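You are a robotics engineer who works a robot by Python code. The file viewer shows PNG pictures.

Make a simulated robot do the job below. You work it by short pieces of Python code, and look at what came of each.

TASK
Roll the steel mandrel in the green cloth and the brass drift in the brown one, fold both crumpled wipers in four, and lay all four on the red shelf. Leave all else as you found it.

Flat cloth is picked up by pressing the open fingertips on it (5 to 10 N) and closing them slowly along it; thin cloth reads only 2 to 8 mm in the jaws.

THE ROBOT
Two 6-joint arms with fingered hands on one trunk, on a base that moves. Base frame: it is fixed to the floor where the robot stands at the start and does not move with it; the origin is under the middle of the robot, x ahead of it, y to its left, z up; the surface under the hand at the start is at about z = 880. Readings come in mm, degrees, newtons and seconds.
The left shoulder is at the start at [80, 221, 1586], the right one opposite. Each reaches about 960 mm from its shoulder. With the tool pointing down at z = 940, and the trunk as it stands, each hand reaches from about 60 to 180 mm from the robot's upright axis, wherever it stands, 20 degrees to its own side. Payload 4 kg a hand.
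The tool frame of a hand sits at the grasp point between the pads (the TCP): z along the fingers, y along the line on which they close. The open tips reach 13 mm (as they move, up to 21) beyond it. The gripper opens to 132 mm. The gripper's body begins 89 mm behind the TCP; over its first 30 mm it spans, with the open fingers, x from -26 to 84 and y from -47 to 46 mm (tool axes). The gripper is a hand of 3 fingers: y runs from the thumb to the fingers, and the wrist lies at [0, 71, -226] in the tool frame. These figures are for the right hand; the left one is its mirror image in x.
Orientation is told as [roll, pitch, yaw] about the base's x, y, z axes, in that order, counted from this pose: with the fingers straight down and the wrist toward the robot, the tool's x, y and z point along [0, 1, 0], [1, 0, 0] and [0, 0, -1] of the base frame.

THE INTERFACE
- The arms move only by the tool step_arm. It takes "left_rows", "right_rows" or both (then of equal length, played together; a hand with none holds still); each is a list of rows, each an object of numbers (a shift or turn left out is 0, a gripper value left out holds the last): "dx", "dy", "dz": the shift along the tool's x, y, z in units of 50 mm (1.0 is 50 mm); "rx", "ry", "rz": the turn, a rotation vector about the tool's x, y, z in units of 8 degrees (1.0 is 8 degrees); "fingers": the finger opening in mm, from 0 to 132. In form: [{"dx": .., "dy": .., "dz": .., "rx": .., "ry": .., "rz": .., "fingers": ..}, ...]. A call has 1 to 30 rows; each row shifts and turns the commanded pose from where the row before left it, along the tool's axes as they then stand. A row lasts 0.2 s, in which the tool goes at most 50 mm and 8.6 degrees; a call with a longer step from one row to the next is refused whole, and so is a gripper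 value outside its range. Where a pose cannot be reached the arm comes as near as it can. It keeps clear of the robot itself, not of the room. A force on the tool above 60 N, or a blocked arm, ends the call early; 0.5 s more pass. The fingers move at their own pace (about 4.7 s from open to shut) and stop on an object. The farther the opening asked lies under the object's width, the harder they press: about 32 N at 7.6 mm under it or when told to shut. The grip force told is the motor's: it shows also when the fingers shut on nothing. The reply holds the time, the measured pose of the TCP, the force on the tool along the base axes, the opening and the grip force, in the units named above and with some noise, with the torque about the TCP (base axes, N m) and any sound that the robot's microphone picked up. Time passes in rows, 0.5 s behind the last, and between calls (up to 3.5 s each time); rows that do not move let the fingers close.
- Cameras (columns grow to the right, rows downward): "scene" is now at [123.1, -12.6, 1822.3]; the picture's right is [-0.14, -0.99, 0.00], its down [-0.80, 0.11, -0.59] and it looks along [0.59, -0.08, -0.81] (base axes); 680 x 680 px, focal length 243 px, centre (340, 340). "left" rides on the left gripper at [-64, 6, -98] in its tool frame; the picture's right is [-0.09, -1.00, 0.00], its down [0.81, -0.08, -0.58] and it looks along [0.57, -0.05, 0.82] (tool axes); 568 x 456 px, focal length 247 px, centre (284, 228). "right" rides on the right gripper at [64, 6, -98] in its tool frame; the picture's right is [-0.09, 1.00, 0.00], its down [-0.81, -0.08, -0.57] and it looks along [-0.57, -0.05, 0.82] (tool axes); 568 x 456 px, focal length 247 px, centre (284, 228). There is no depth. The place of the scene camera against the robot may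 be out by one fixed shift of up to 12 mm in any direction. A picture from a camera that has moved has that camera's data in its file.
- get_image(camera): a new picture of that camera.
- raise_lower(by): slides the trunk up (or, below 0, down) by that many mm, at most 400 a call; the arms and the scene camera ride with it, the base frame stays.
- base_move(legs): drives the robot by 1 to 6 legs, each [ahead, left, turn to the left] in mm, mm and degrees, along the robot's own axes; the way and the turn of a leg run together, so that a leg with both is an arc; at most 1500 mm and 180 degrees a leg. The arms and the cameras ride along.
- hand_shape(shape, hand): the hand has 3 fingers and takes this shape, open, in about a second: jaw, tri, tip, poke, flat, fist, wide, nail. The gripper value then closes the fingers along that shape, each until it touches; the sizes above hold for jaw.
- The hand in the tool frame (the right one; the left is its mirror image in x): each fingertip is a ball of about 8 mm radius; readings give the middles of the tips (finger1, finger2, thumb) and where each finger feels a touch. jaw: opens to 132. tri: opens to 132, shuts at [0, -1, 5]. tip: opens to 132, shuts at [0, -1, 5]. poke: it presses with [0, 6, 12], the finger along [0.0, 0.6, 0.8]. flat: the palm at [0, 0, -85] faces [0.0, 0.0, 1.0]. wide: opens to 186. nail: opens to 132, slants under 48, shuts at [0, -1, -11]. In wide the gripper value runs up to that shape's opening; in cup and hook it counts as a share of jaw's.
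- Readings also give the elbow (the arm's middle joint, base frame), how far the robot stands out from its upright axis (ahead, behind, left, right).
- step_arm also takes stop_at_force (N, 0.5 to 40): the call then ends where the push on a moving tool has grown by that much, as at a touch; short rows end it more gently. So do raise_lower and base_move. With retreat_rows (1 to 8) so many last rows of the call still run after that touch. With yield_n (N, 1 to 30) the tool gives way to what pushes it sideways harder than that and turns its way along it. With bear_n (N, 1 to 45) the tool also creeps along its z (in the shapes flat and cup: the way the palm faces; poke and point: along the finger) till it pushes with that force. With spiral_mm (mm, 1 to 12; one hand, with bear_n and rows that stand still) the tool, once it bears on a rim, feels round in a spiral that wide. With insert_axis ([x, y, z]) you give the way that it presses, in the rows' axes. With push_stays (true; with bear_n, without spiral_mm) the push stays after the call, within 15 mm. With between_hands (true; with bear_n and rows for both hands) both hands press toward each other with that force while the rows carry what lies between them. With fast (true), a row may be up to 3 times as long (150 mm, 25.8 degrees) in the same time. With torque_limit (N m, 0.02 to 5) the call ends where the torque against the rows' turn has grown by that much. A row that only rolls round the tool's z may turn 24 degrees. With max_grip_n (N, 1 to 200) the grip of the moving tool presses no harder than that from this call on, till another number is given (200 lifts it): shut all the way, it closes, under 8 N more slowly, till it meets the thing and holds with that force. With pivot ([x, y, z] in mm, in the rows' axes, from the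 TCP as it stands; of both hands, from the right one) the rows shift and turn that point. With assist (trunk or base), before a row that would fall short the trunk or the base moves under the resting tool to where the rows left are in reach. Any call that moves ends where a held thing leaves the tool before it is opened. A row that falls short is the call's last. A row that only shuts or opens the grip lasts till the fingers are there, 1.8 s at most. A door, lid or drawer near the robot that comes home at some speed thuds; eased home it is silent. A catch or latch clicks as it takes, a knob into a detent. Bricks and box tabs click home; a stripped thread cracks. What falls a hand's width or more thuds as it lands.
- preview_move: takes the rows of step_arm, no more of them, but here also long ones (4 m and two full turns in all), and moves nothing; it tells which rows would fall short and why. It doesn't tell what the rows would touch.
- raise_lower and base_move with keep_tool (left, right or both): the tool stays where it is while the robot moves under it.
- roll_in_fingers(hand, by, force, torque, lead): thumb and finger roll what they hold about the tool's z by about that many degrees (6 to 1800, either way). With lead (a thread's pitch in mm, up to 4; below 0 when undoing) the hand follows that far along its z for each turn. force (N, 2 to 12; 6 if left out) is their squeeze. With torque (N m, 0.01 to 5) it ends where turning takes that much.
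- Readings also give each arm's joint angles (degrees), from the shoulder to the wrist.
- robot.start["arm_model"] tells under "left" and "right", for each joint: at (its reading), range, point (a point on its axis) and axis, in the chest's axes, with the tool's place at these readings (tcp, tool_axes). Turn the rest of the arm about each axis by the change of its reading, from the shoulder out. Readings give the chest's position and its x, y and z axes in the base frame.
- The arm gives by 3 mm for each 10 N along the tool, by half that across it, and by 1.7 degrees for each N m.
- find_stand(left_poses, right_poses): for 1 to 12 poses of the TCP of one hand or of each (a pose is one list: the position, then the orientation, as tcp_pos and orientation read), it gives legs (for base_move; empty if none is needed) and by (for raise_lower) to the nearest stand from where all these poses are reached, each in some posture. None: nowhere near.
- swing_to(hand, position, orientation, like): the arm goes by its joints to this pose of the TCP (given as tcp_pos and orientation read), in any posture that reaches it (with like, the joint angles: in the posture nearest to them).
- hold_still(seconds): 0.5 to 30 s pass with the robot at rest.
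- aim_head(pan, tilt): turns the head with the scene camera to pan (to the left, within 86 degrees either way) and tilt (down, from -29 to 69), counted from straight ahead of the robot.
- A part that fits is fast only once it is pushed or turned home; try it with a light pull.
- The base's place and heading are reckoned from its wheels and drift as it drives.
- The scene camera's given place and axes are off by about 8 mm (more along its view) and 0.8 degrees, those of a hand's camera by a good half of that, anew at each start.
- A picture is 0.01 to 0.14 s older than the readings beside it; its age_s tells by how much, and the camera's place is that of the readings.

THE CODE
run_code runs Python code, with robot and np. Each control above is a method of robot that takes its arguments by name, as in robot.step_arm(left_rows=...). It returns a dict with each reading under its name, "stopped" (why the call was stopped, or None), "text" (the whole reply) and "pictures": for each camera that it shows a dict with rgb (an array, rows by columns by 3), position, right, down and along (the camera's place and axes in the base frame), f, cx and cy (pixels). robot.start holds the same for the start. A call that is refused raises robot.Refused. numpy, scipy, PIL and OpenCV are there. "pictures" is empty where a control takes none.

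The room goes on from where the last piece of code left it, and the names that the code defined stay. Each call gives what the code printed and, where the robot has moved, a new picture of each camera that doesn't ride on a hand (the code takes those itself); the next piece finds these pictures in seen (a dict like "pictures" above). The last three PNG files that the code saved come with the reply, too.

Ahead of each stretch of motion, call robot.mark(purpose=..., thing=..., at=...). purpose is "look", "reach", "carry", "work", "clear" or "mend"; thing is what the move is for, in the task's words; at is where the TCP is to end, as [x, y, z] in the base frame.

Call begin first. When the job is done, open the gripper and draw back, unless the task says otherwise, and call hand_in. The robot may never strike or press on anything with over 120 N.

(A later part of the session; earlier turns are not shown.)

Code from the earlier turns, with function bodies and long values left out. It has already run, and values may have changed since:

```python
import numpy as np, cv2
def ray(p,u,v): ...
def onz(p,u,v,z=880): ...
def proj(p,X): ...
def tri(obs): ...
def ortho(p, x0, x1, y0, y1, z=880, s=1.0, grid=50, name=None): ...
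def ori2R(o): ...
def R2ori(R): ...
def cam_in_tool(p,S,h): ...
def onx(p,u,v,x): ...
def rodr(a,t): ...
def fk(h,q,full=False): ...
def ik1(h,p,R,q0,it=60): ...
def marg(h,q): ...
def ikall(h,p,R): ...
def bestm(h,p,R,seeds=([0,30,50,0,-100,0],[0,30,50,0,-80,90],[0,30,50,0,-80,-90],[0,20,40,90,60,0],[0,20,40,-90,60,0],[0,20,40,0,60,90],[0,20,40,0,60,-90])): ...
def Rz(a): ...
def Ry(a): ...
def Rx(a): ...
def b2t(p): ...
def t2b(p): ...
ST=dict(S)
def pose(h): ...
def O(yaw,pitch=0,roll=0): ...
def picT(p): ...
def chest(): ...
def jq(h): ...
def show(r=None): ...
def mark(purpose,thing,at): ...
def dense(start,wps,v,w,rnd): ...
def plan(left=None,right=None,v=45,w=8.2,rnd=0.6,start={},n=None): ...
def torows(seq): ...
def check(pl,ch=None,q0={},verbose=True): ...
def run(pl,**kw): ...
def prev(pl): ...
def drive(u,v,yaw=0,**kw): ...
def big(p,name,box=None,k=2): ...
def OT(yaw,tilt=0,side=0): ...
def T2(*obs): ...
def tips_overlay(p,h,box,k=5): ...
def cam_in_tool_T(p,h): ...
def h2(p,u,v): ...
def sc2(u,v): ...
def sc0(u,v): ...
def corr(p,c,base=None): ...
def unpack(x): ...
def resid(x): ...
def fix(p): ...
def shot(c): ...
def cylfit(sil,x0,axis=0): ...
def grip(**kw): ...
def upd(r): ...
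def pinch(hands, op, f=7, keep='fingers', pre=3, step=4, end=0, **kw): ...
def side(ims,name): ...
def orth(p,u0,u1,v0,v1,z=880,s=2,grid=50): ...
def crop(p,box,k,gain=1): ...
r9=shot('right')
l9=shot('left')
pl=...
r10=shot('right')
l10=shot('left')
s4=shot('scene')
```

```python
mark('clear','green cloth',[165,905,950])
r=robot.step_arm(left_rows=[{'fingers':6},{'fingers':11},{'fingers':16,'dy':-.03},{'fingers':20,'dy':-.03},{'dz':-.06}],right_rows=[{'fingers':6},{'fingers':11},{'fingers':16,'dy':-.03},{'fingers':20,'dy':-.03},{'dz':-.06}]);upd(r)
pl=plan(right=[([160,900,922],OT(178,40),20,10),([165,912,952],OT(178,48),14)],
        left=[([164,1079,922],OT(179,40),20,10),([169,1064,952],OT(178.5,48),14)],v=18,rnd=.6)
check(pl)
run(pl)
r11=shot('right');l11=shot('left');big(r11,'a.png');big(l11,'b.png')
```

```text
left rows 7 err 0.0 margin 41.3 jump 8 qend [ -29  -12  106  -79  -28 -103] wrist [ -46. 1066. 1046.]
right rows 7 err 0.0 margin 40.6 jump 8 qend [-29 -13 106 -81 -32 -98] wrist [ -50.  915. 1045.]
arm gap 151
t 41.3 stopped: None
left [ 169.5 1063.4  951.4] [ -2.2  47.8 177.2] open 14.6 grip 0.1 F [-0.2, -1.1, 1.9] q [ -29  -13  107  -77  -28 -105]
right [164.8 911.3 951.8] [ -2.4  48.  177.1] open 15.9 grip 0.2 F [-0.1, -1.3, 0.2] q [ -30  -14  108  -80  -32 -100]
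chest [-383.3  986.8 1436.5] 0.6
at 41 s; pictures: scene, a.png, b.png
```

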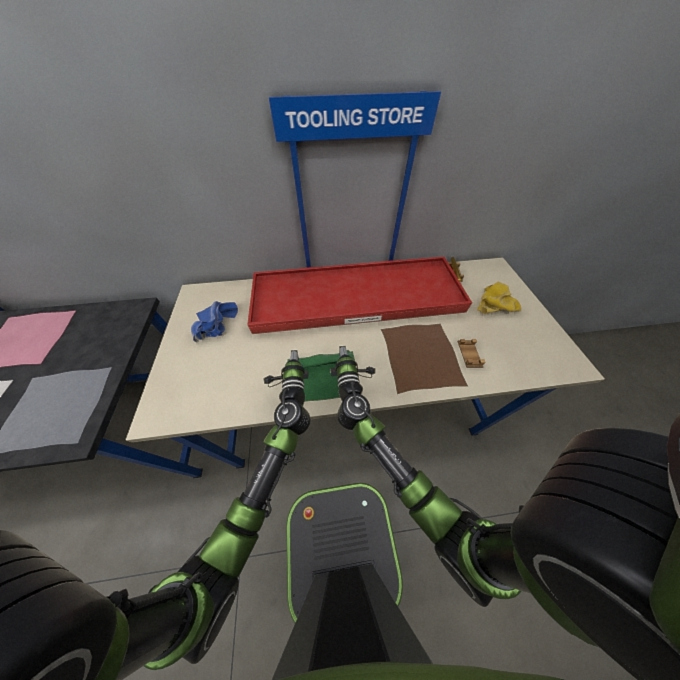

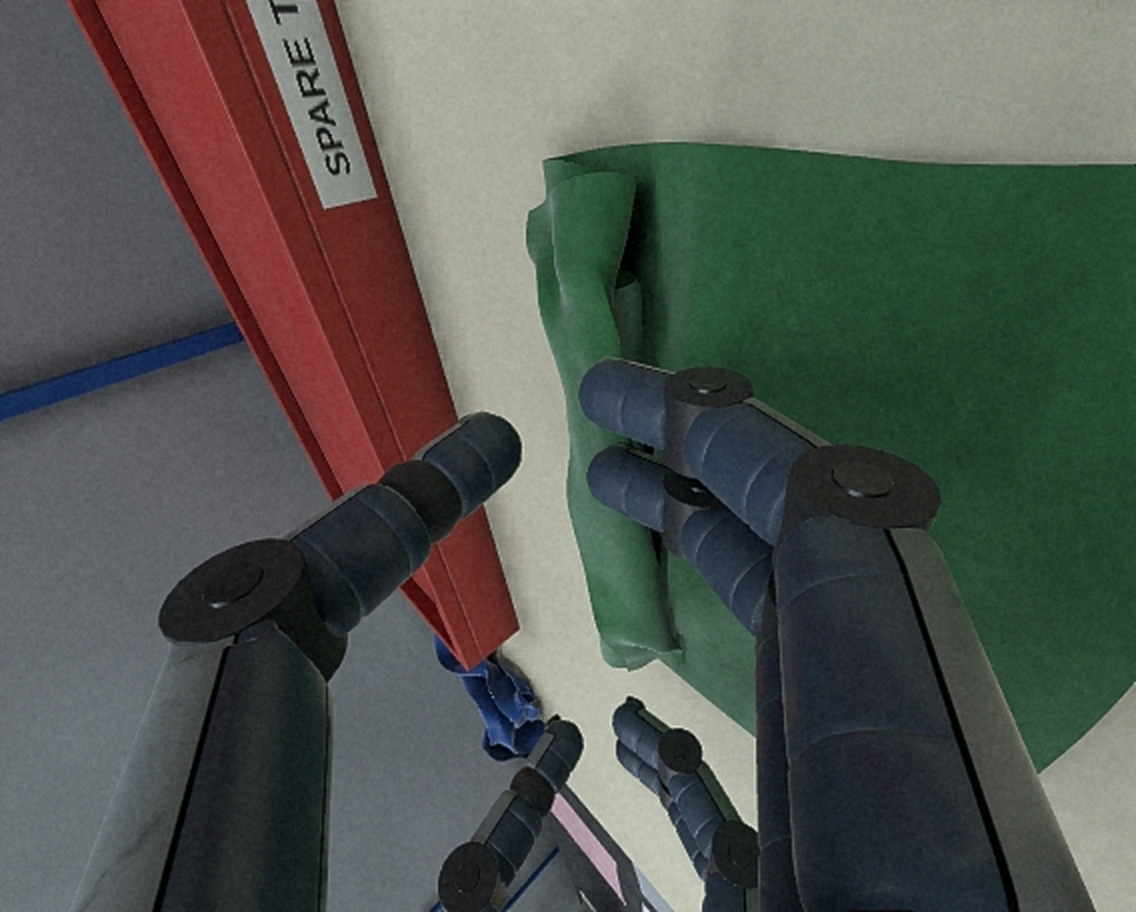

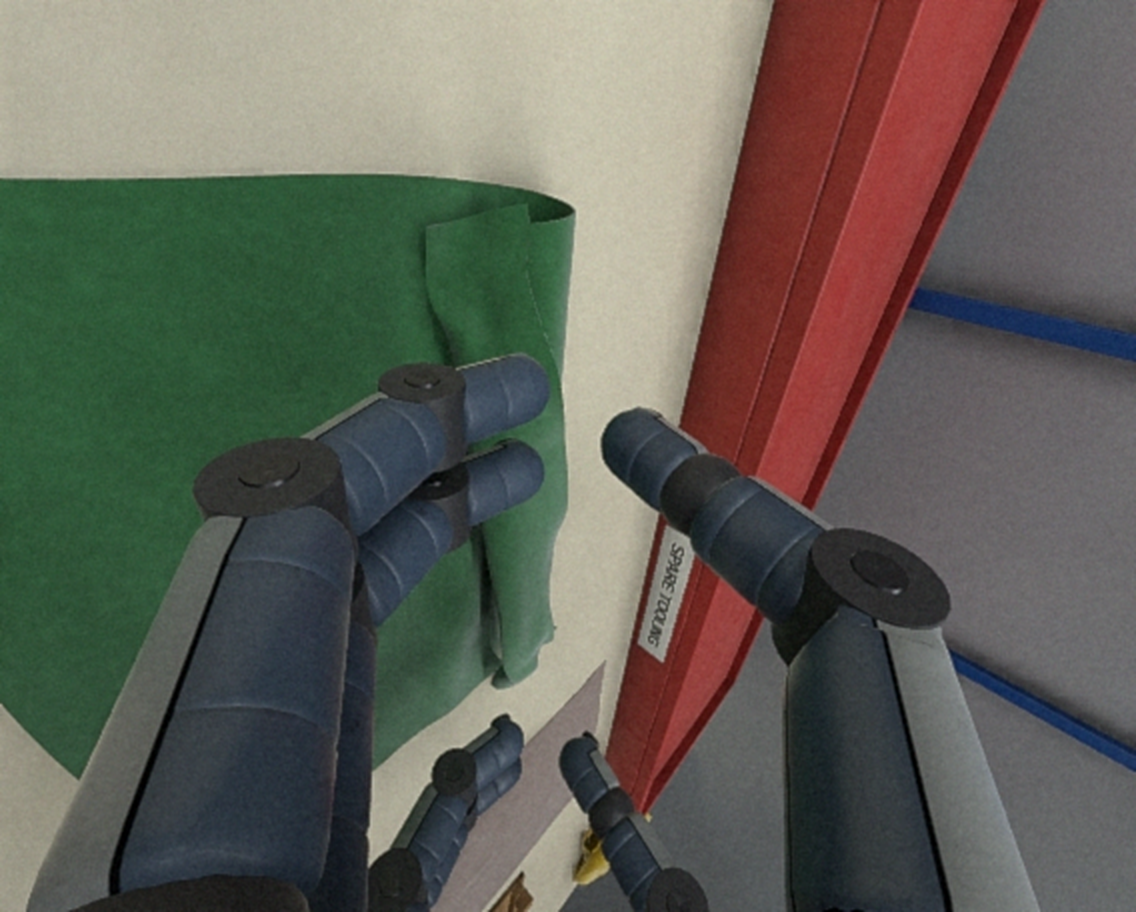

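```python
s5=shot('scene')
side([orth(p,100,300,830,1150,z=900) for p in(s5,l11,r11)],'a.png')
side([crop(r11,(240,55,380,345),4,1.8),crop(l11,(185,70,325,360),4,1.5)],'b.png')
# finger joints of each hand as the other hand's camera sees them
def other(p,h):
    return cam_in_tool_T(p,h)
q=other(r11,'left');print('left f2',[onx(q,u/2,v/2,x) for u,v,x in[(680,750,21),(737,852,23),(532,789,8),(467,876,11)]],ST['left_fingertips'])
q=other(l11,'right');print('right f2',[onx(q,u/2,v/2,x) for u,v,x in[(453,771,-21),(399,880,-23)]],ST['right_fingertips'])
print('own',[onx(cam_in_tool_T(r11,'right'),u/2,v/2,x) for u,v,x in[(706,386,22),(863,480,24)]],[onx(cam_in_tool_T(l11,'left'),u/2,v/2,x) for u,v,x in[(421,381,-22),(268,470,-24)]])
side([crop(r11,(200,330,400,456),4,1.8),crop(l11,(170,330,370,456),4,1.5)],'c.png')
```

```text
left f2 [array([21. , 28.2, -8.6]), array([ 23. ,  39.7, -39.6]), array([  8. , -27.3, -14. ]), array([ 11. , -47. , -39.8])] [[-11.5, 15.8, 5.5], [12.4, 13.9, 4.8], [0.2, -16.1, 4.1]]
right f2 [array([-21. ,  33.5, -11.3]), array([-23. ,  43.4, -42.3])] [[12.2, 15.9, 5.3], [-12.5, 15.1, 4.7], [-0.4, -15.6, 4.3]]
own [array([ 22. ,  26.8, -16. ]), array([ 24. ,  37.5, -45.7])] [array([-22. ,  31.5, -16.6]), array([-24. ,  42.4, -47. ])]
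at 41 s; pictures: a.png, b.png, c.png
```

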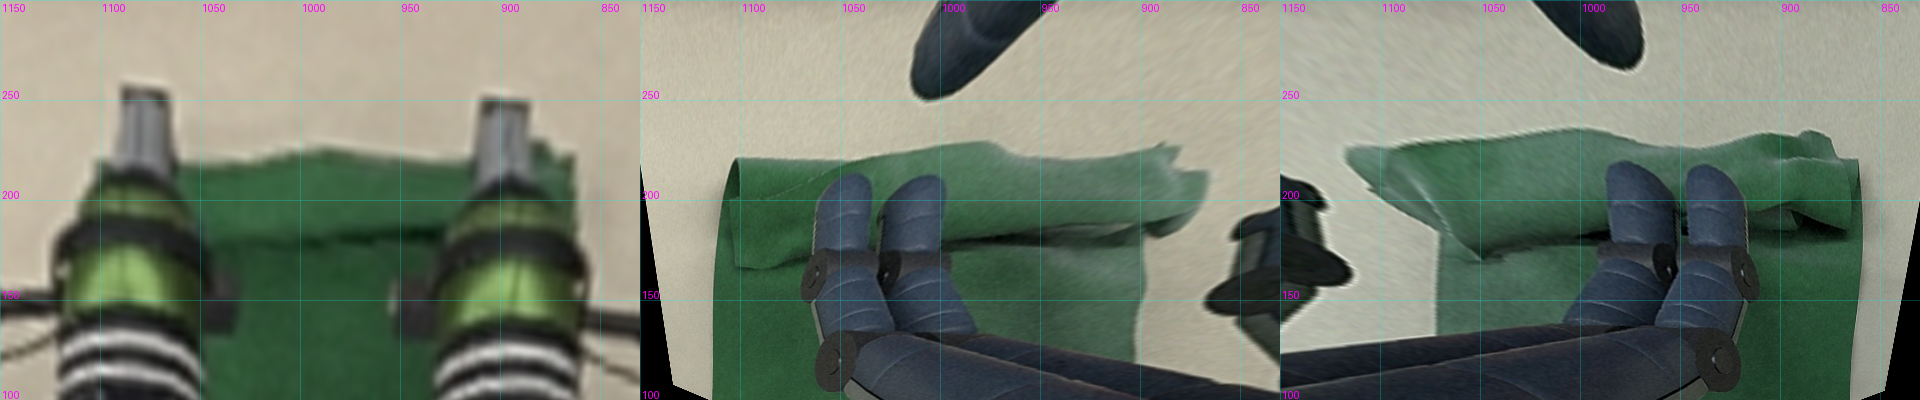

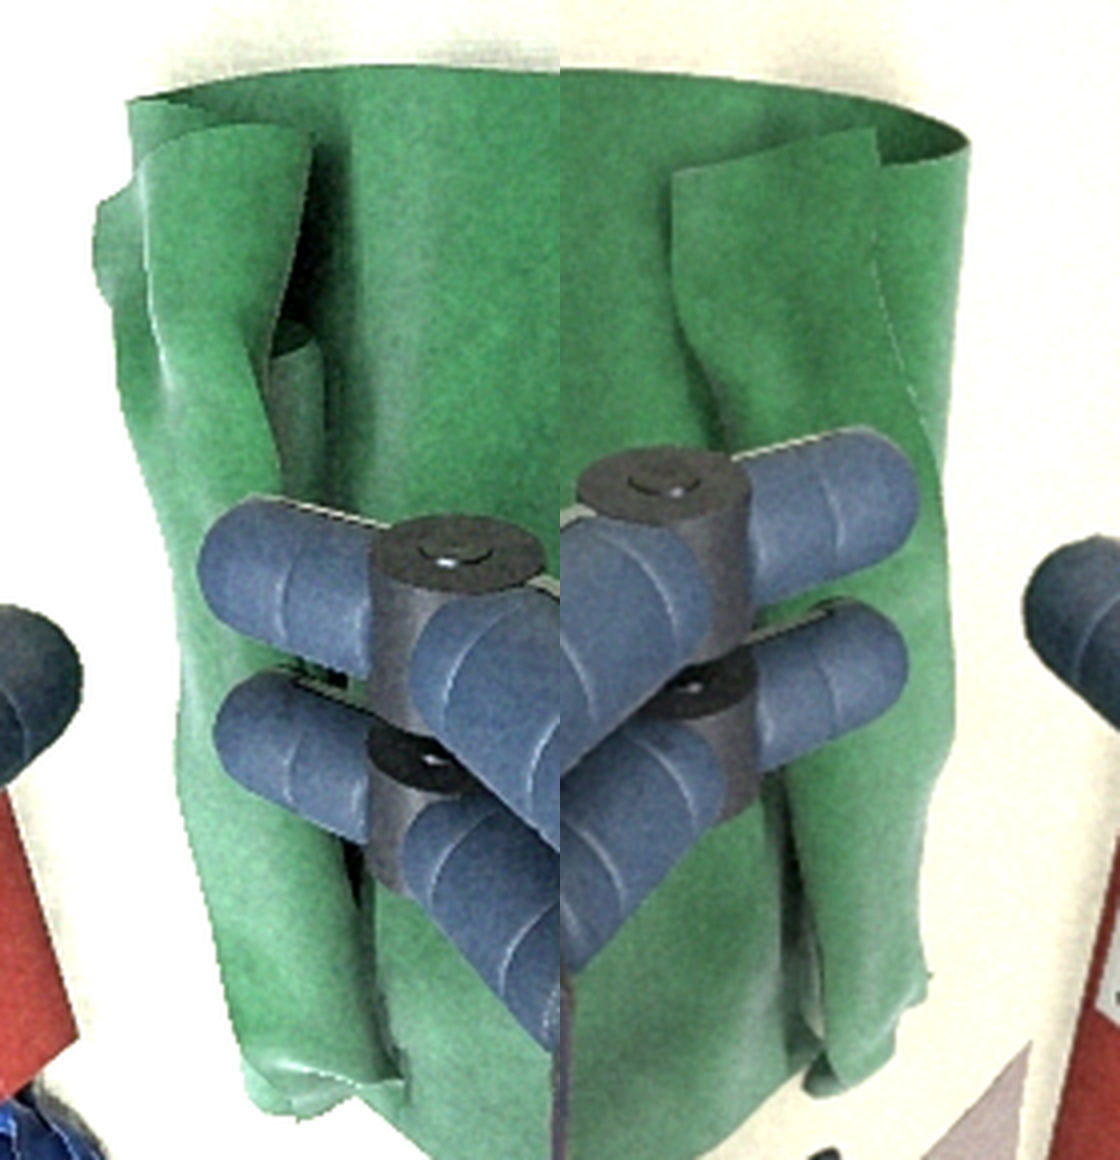

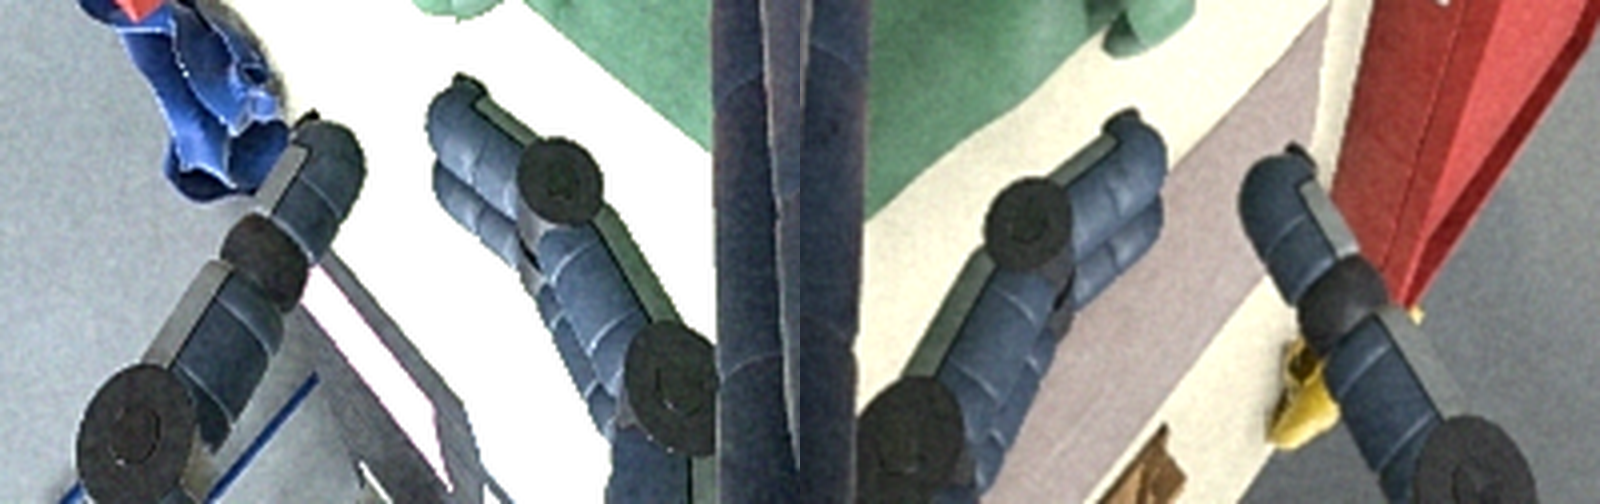

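```python
TH=59
def rail(u,z,dv=74,vc=988,yaw=-1.3,th=None,f=None,v=None):
    out={}
    for h,s in(('left',1),('right',-1)):
        p=np.array([u,vc,z])+Rz(yaw)@np.array([0,s*dv,0]);w=[p,Rz(yaw)@OT(180,th or TH),f]
        if v: w.append(v)
        out[h]=tuple(w)
    return out
def both(*L): return dict(left=[x['left'] for x in L],right=[x['right'] for x in L])
pl=plan(**both(rail(260,955),rail(260,934),rail(45,938)),v=30);check(pl);prev(pl)
```

```text
left rows 15 err 0.0 margin 38.5 jump 13 qend [ -49  -27  107 -111  -50  -69] wrist [-183. 1067.  989.]
right rows 15 err 0.0 margin 39.0 jump 11 qend [ -51  -27  107 -108  -56  -71] wrist [-186.  919.  989.]
arm gap 148
every row is in reach
left fingertips at the last pose, as now bent (base frame): [[626.0, 646.0, 922.0], [624.0, 622.0, 923.0], [639.0, 633.0, 949.0]]
right fingertips at the last pose, as now bent (base frame): [[609.0, 477.0, 923.0], [611.0, 500.0, 923.0], [625.0, 487.0, 950.0]]
at 41 s; pictures: scene
```

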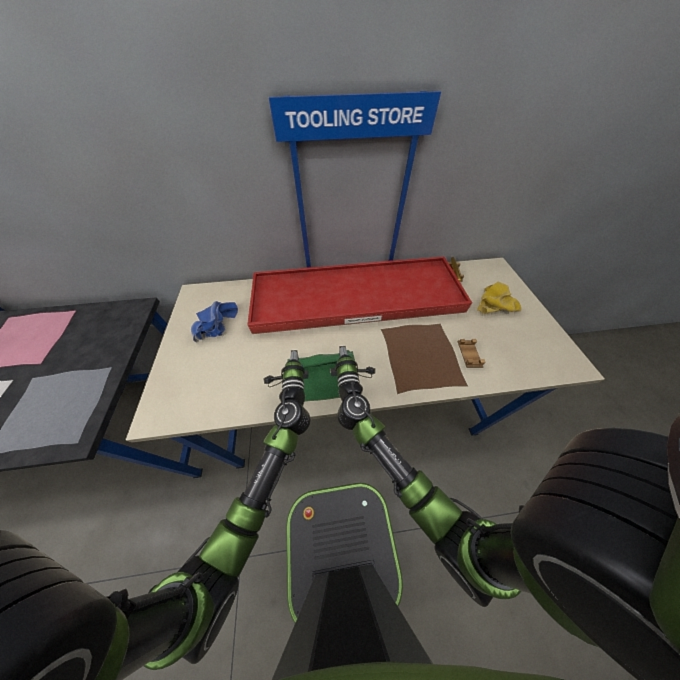

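```python
pl=plan(**both(rail(200,964,th=55),rail(260,962),rail(260,941,v=15)),v=30);check(pl)
mark('reach','green cloth',[260,914,934])
run(pl)
def down_axis(h):
    return [float(x) for x in pose(h)[1].T@np.array([0,0,-1.])]
r=robot.step_arm(left_rows=[{}]*6,right_rows=[{}]*6,bear_n=5,insert_axis=down_axis('right'));show(r)
print(ST.get('left_touch'),ST.get('right_touch'),ST['left_torque'],ST['right_torque'])
r12=shot('right');l12=shot('left');big(r12,'a.png');big(l12,'b.png')
```

```text
left rows 8 err 0.0 margin 39.9 jump 13 qend [ -23   -1   85 -124  -26  -56] wrist [  32. 1067.  992.]
right rows 8 err 0.0 margin 40.5 jump 10 qend [ -24   -1   86 -119  -29  -62] wrist [ 29. 919. 992.]
arm gap 148
t 43.3 stopped: None
left [ 261.2 1062.3  941.1] [ -0.2  59.2 178.9] open 14.6 grip 0.1 F [-0.5, -1.7, 3.2] q [ -24   -2   87 -122  -26  -59]
right [258.8 914.1 942. ] [  0.3  59.  178.8] open 15.7 grip 0.1 F [0.0, -0.8, 0.7] q [ -24   -2   88 -117  -29  -65]
chest [-382.3  986.9 1436.5] 0.6
t 44.8 stopped: None
left [ 261.  1062.9  938.6] [ -0.2  59.2 178.9] open 14.6 grip 0.1 F [-0.3, -1.9, 3.1] q [ -24   -2   87 -123  -26  -58]
right [258.7 914.5 935.8] [  0.3  58.9 178.8] open 15.7 grip 0.1 F [-0.1, -1.8, 0.5] q [ -24   -2   87 -118  -30  -63]
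chest [-382.3  986.9 1436.5] 0.6
None None [0.21, 0.46, 0.31] [0.1, 0.08, 0.26]
at 45 s; pictures: scene, a.png, b.png
```

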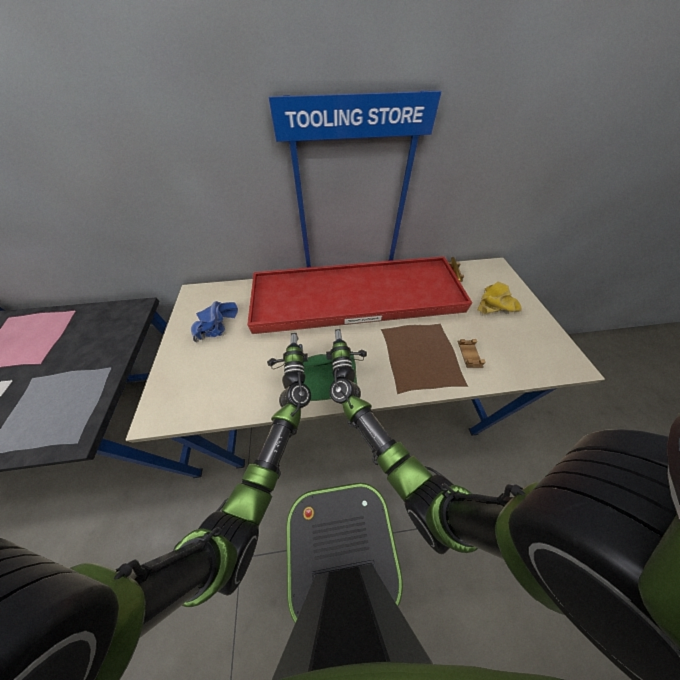

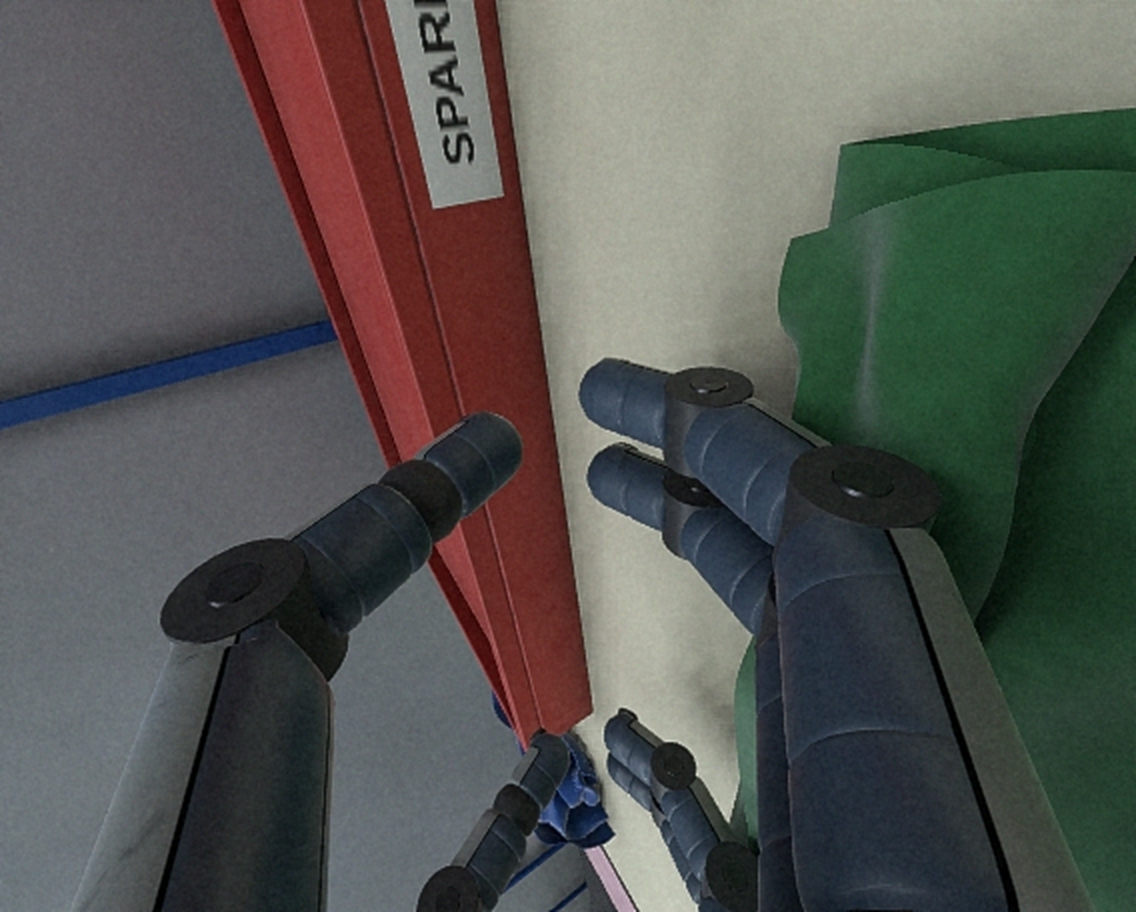

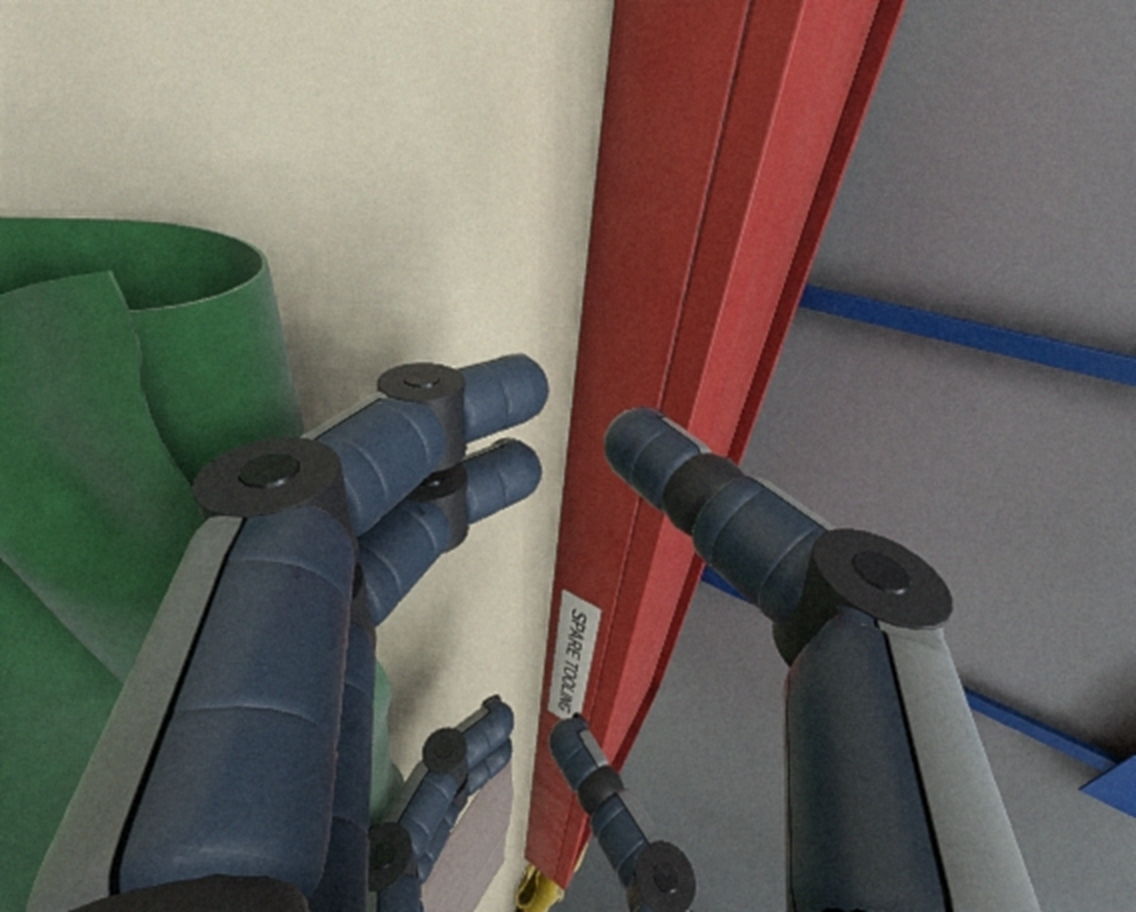

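```python
dn=np.array(down_axis('right'))
def drow(h,d,R=None):
    R=pose(h)[1] if R is None else R;x=R.T@np.array(d,float)/50;return dict(dx=float(x[0]),dy=float(x[1]),dz=float(x[2]))
r=robot.step_arm(left_rows=[drow('left',[0,0,-1.5])]*2+[{}]*5,right_rows=[{}]*7,bear_n=8,insert_axis=list(dn));show(r)
print(ST.get('left_touch'),ST.get('right_touch'),ST['left_torque'],ST['right_torque'],ST['left_fingertips'],ST['right_fingertips'])
r12=shot('right');l12=shot('left');side([crop(r12,(0,0,568,456),1.6,1.3),crop(l12,(0,0,568,456),1.6,1.3)],'a.png')
```

```text
t 46.7 stopped: None
left [ 261.  1062.3  932. ] [ -0.1  59.  179. ] open 14.4 grip 0.1 F [-0.6, -1.8, 6.3] q [ -24   -1   85 -124  -26  -56]
right [258.8 914.  931.5] [  0.3  58.6 178.8] open 13.5 grip 0.0 F [-0.2, -2.3, 9.7] q [ -24   -2   86 -119  -30  -62]
chest [-383.9  986.8 1436.6] 0.6
[None, [11.5, 47.3, -27.6], None] None [0.19, 0.57, 0.32] [0.13, 0.52, 0.27] [[-12.1, 13.7, 5.1], [12.0, 14.3, 4.8], [0.2, -16.1, 4.1]] [[12.1, 14.4, 4.8], [-11.9, 13.6, 5.4], [-0.4, -15.6, 4.3]]
at 47 s; pictures: scene, a.png
```

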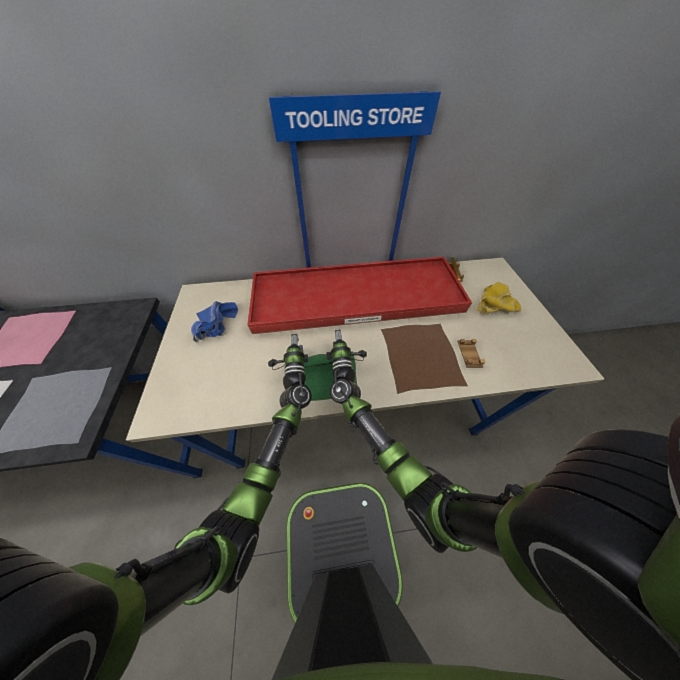

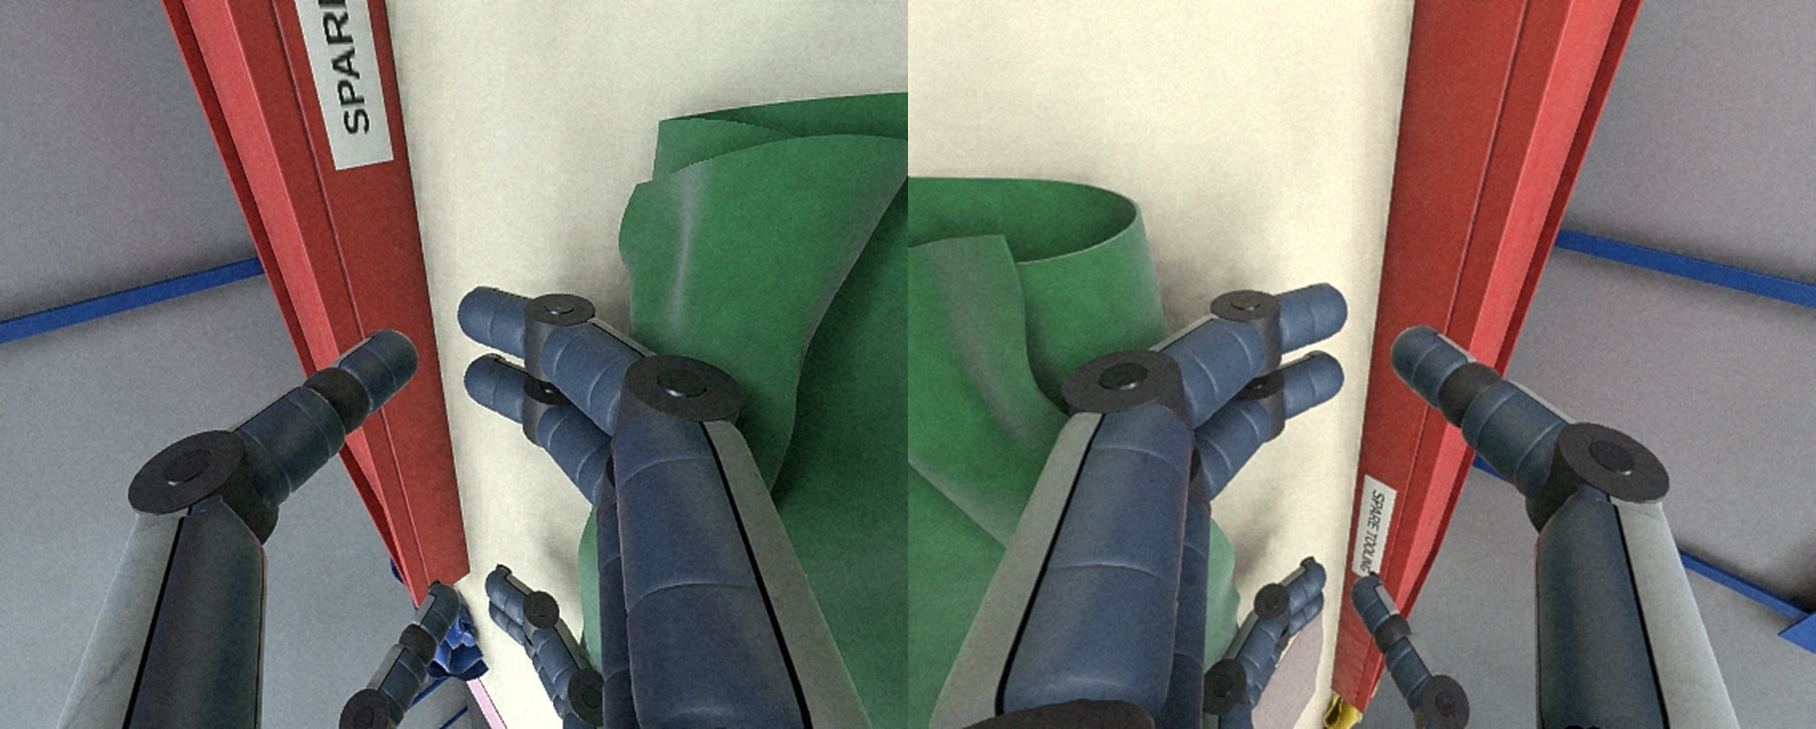

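```python
def stroke(d,dz,n,f=8,yaw=-1.3):
    a=Rz(yaw)@np.array([-d/n,0,dz/n])
    r=robot.step_arm(left_rows=[drow('left',a)]*n,right_rows=[drow('right',a)]*n,bear_n=f,insert_axis=down_axis('right'));show(r)
    print(ST.get('left_touch'),ST.get('right_touch'),ST['left_torque'],ST['right_torque']);return r
def look2(name='a.png',k=1.6,g=1.3):
    r=shot('right');l=shot('left');side([crop(r,(0,0,568,456),k,g),crop(l,(0,0,568,456),k,g)],name);return r,l
mark('work','green cloth',[172,914,932])
stroke(50,2,8)
r13,l13=look2()
```

```text
t 49.0 stopped: None
left [ 211.5 1064.2  935.9] [  0.2  59.3 179.3] open 15.7 grip 0.1 F [1.2, -1.1, 10.9] q [ -27   -8   93 -120  -29  -61]
right [208.2 915.7 935.8] [  0.1  58.8 178.5] open 13.9 grip 0.0 F [0.2, -1.0, 9.9] q [ -28   -8   93 -115  -33  -66]
chest [-384.9  986.9 1436.6] 0.6
[[-8.5, 38.0, -5.7], [11.0, 37.6, -5.8], None] [[10.5, 37.9, -6.0], [-12.2, 38.5, -6.6], None] [0.19, 0.55, 0.26] [0.1, 0.31, 0.11]
at 49 s; pictures: scene, a.png
```

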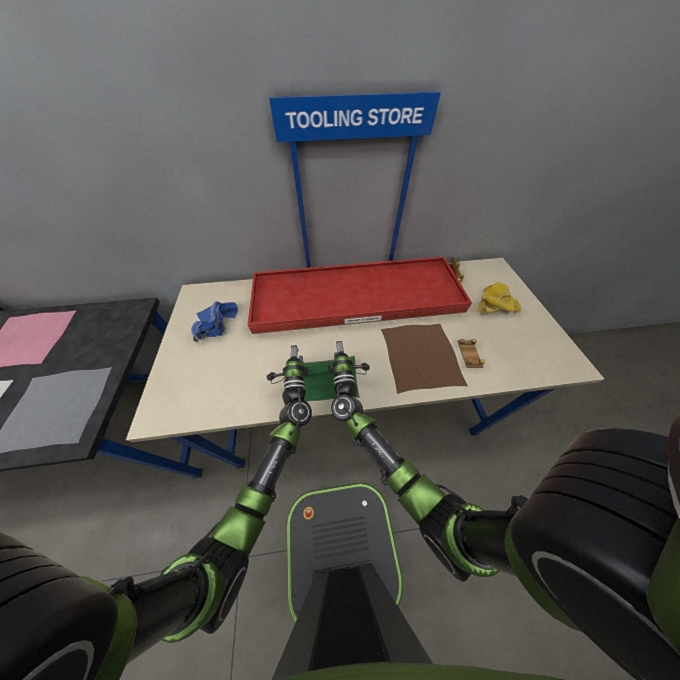

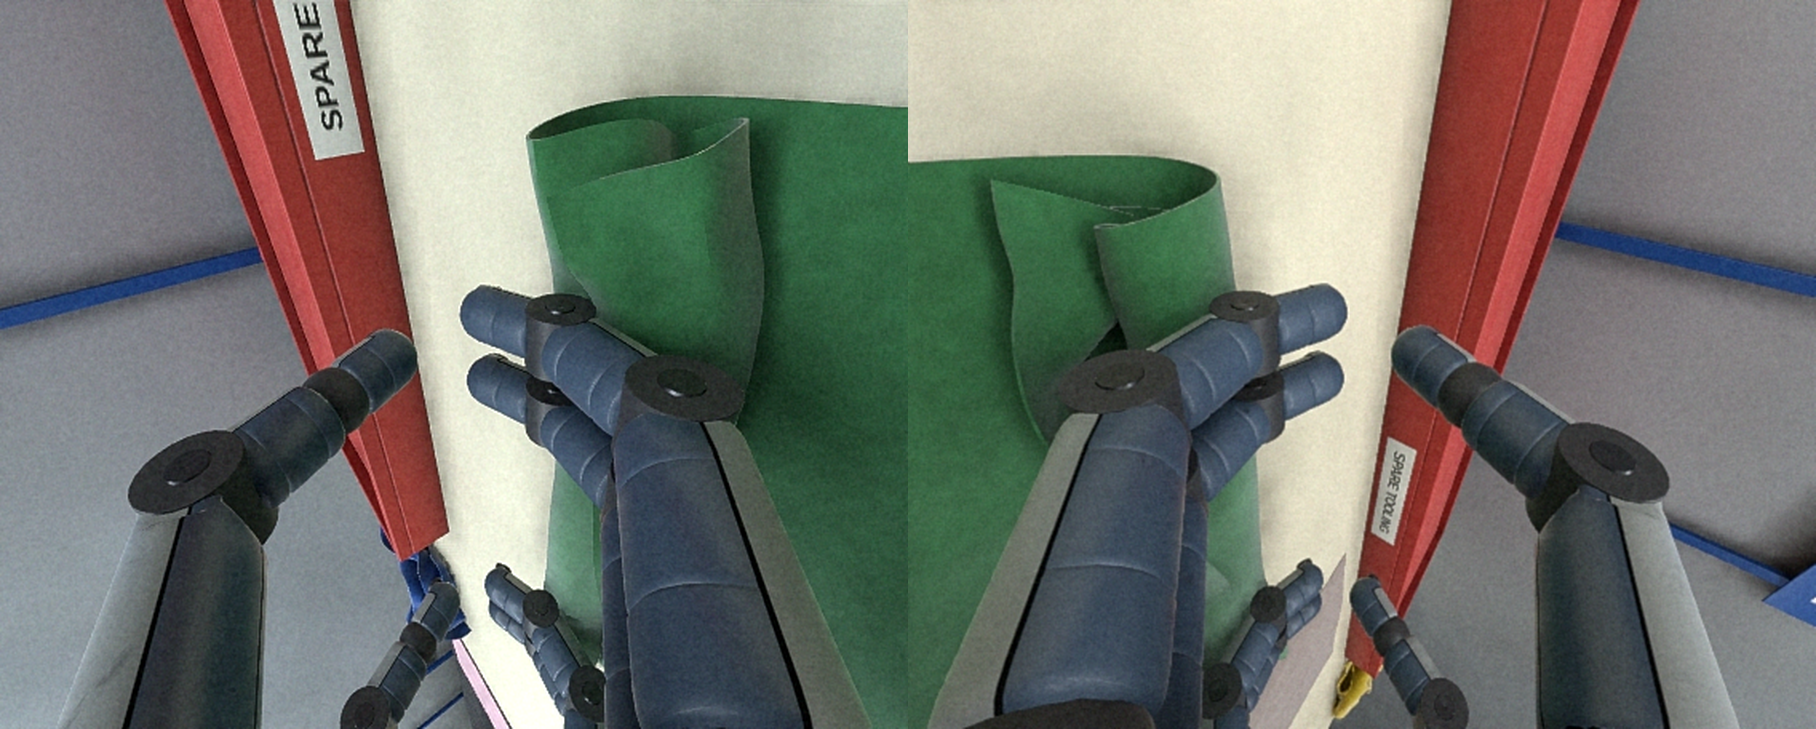

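```python
stroke(40,-3,7)
r14,l14=look2()
```

```text
t 51.9 stopped: None
left [ 171.4 1064.1  933.1] [  0.2  59.1 179.3] open 15.3 grip 0.2 F [-0.3, -2.0, 5.0] q [ -30  -14   97 -118  -32  -63]
right [168.2 915.7 931.4] [  0.3  58.9 178.8] open 14.6 grip 0.0 F [0.1, -1.4, 2.5] q [ -32  -13   97 -114  -37  -67]
chest [-383.8  986.8 1436.4] 0.6
[None, [10.4, 26.8, 6.2], None] None [0.2, 0.44, 0.3] [0.1, 0.12, 0.2]
at 52 s; pictures: scene, a.png
```

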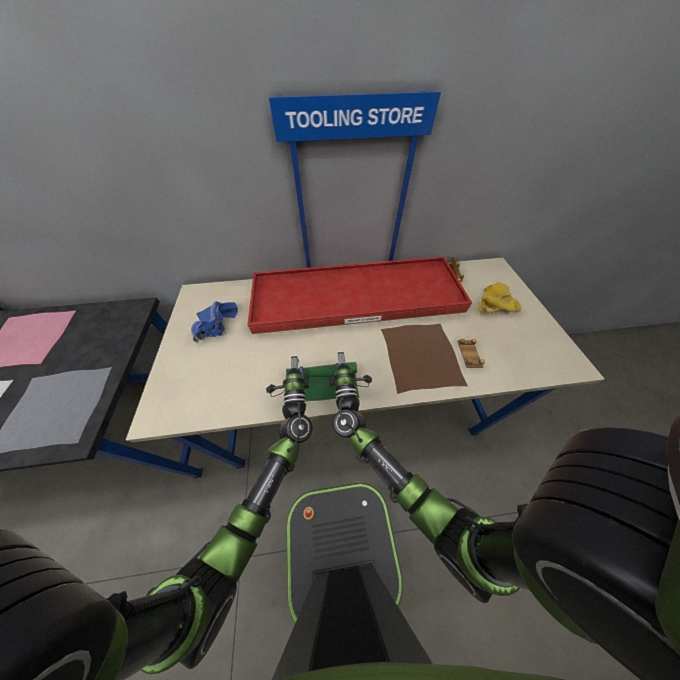

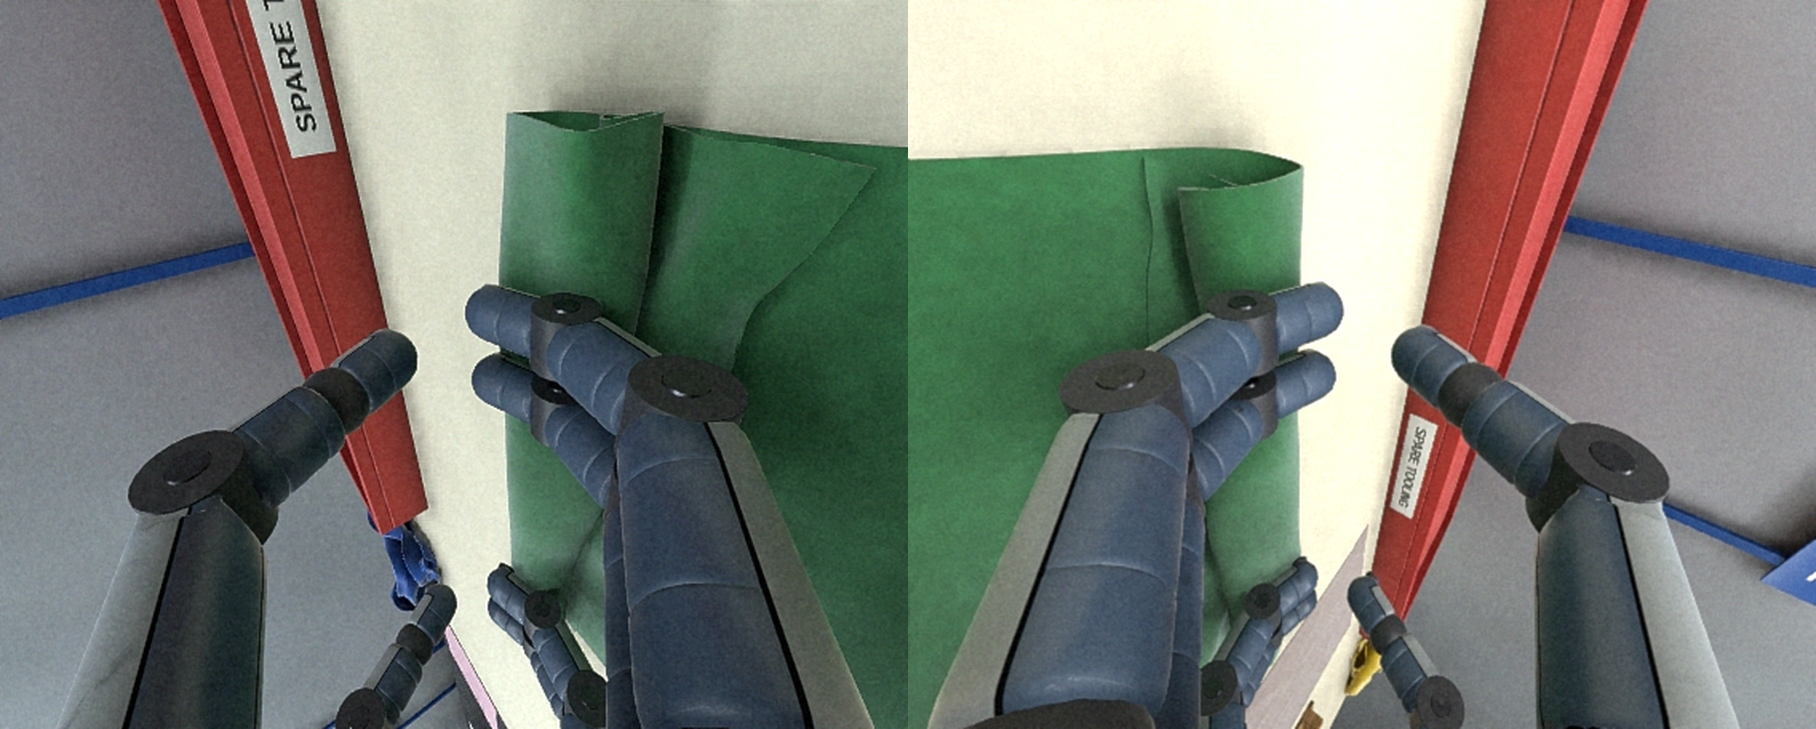

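```python
mark('work','green cloth',[218,915,934])
pl=plan(**both(rail(171,952,vc=989),rail(216,953,vc=989),rail(218,941,vc=989,v=12)),v=22,rnd=.5)
run(pl)
r15,l15=look2();s6=shot('scene')
side([orth(p,0,260,830,1150,z=893) for p in(s6,l15,r15)],'b.png')
```

```text
t 53.9 stopped: None
left [ 219.9 1062.5  940.5] [  0.1  59.  178.6] open 15.0 grip 0.0 F [0.0, -2.0, 2.9] q [ -26   -7   93 -119  -27  -62]
right [217.1 915.7 940.9] [ -0.5  59.4 178.2] open 15.0 grip 0.0 F [-0.8, -1.6, 0.2] q [ -28   -8   93 -115  -33  -66]
chest [-382.8  986.9 1436.5] 0.6
at 54 s; pictures: scene, a.png, b.png
```

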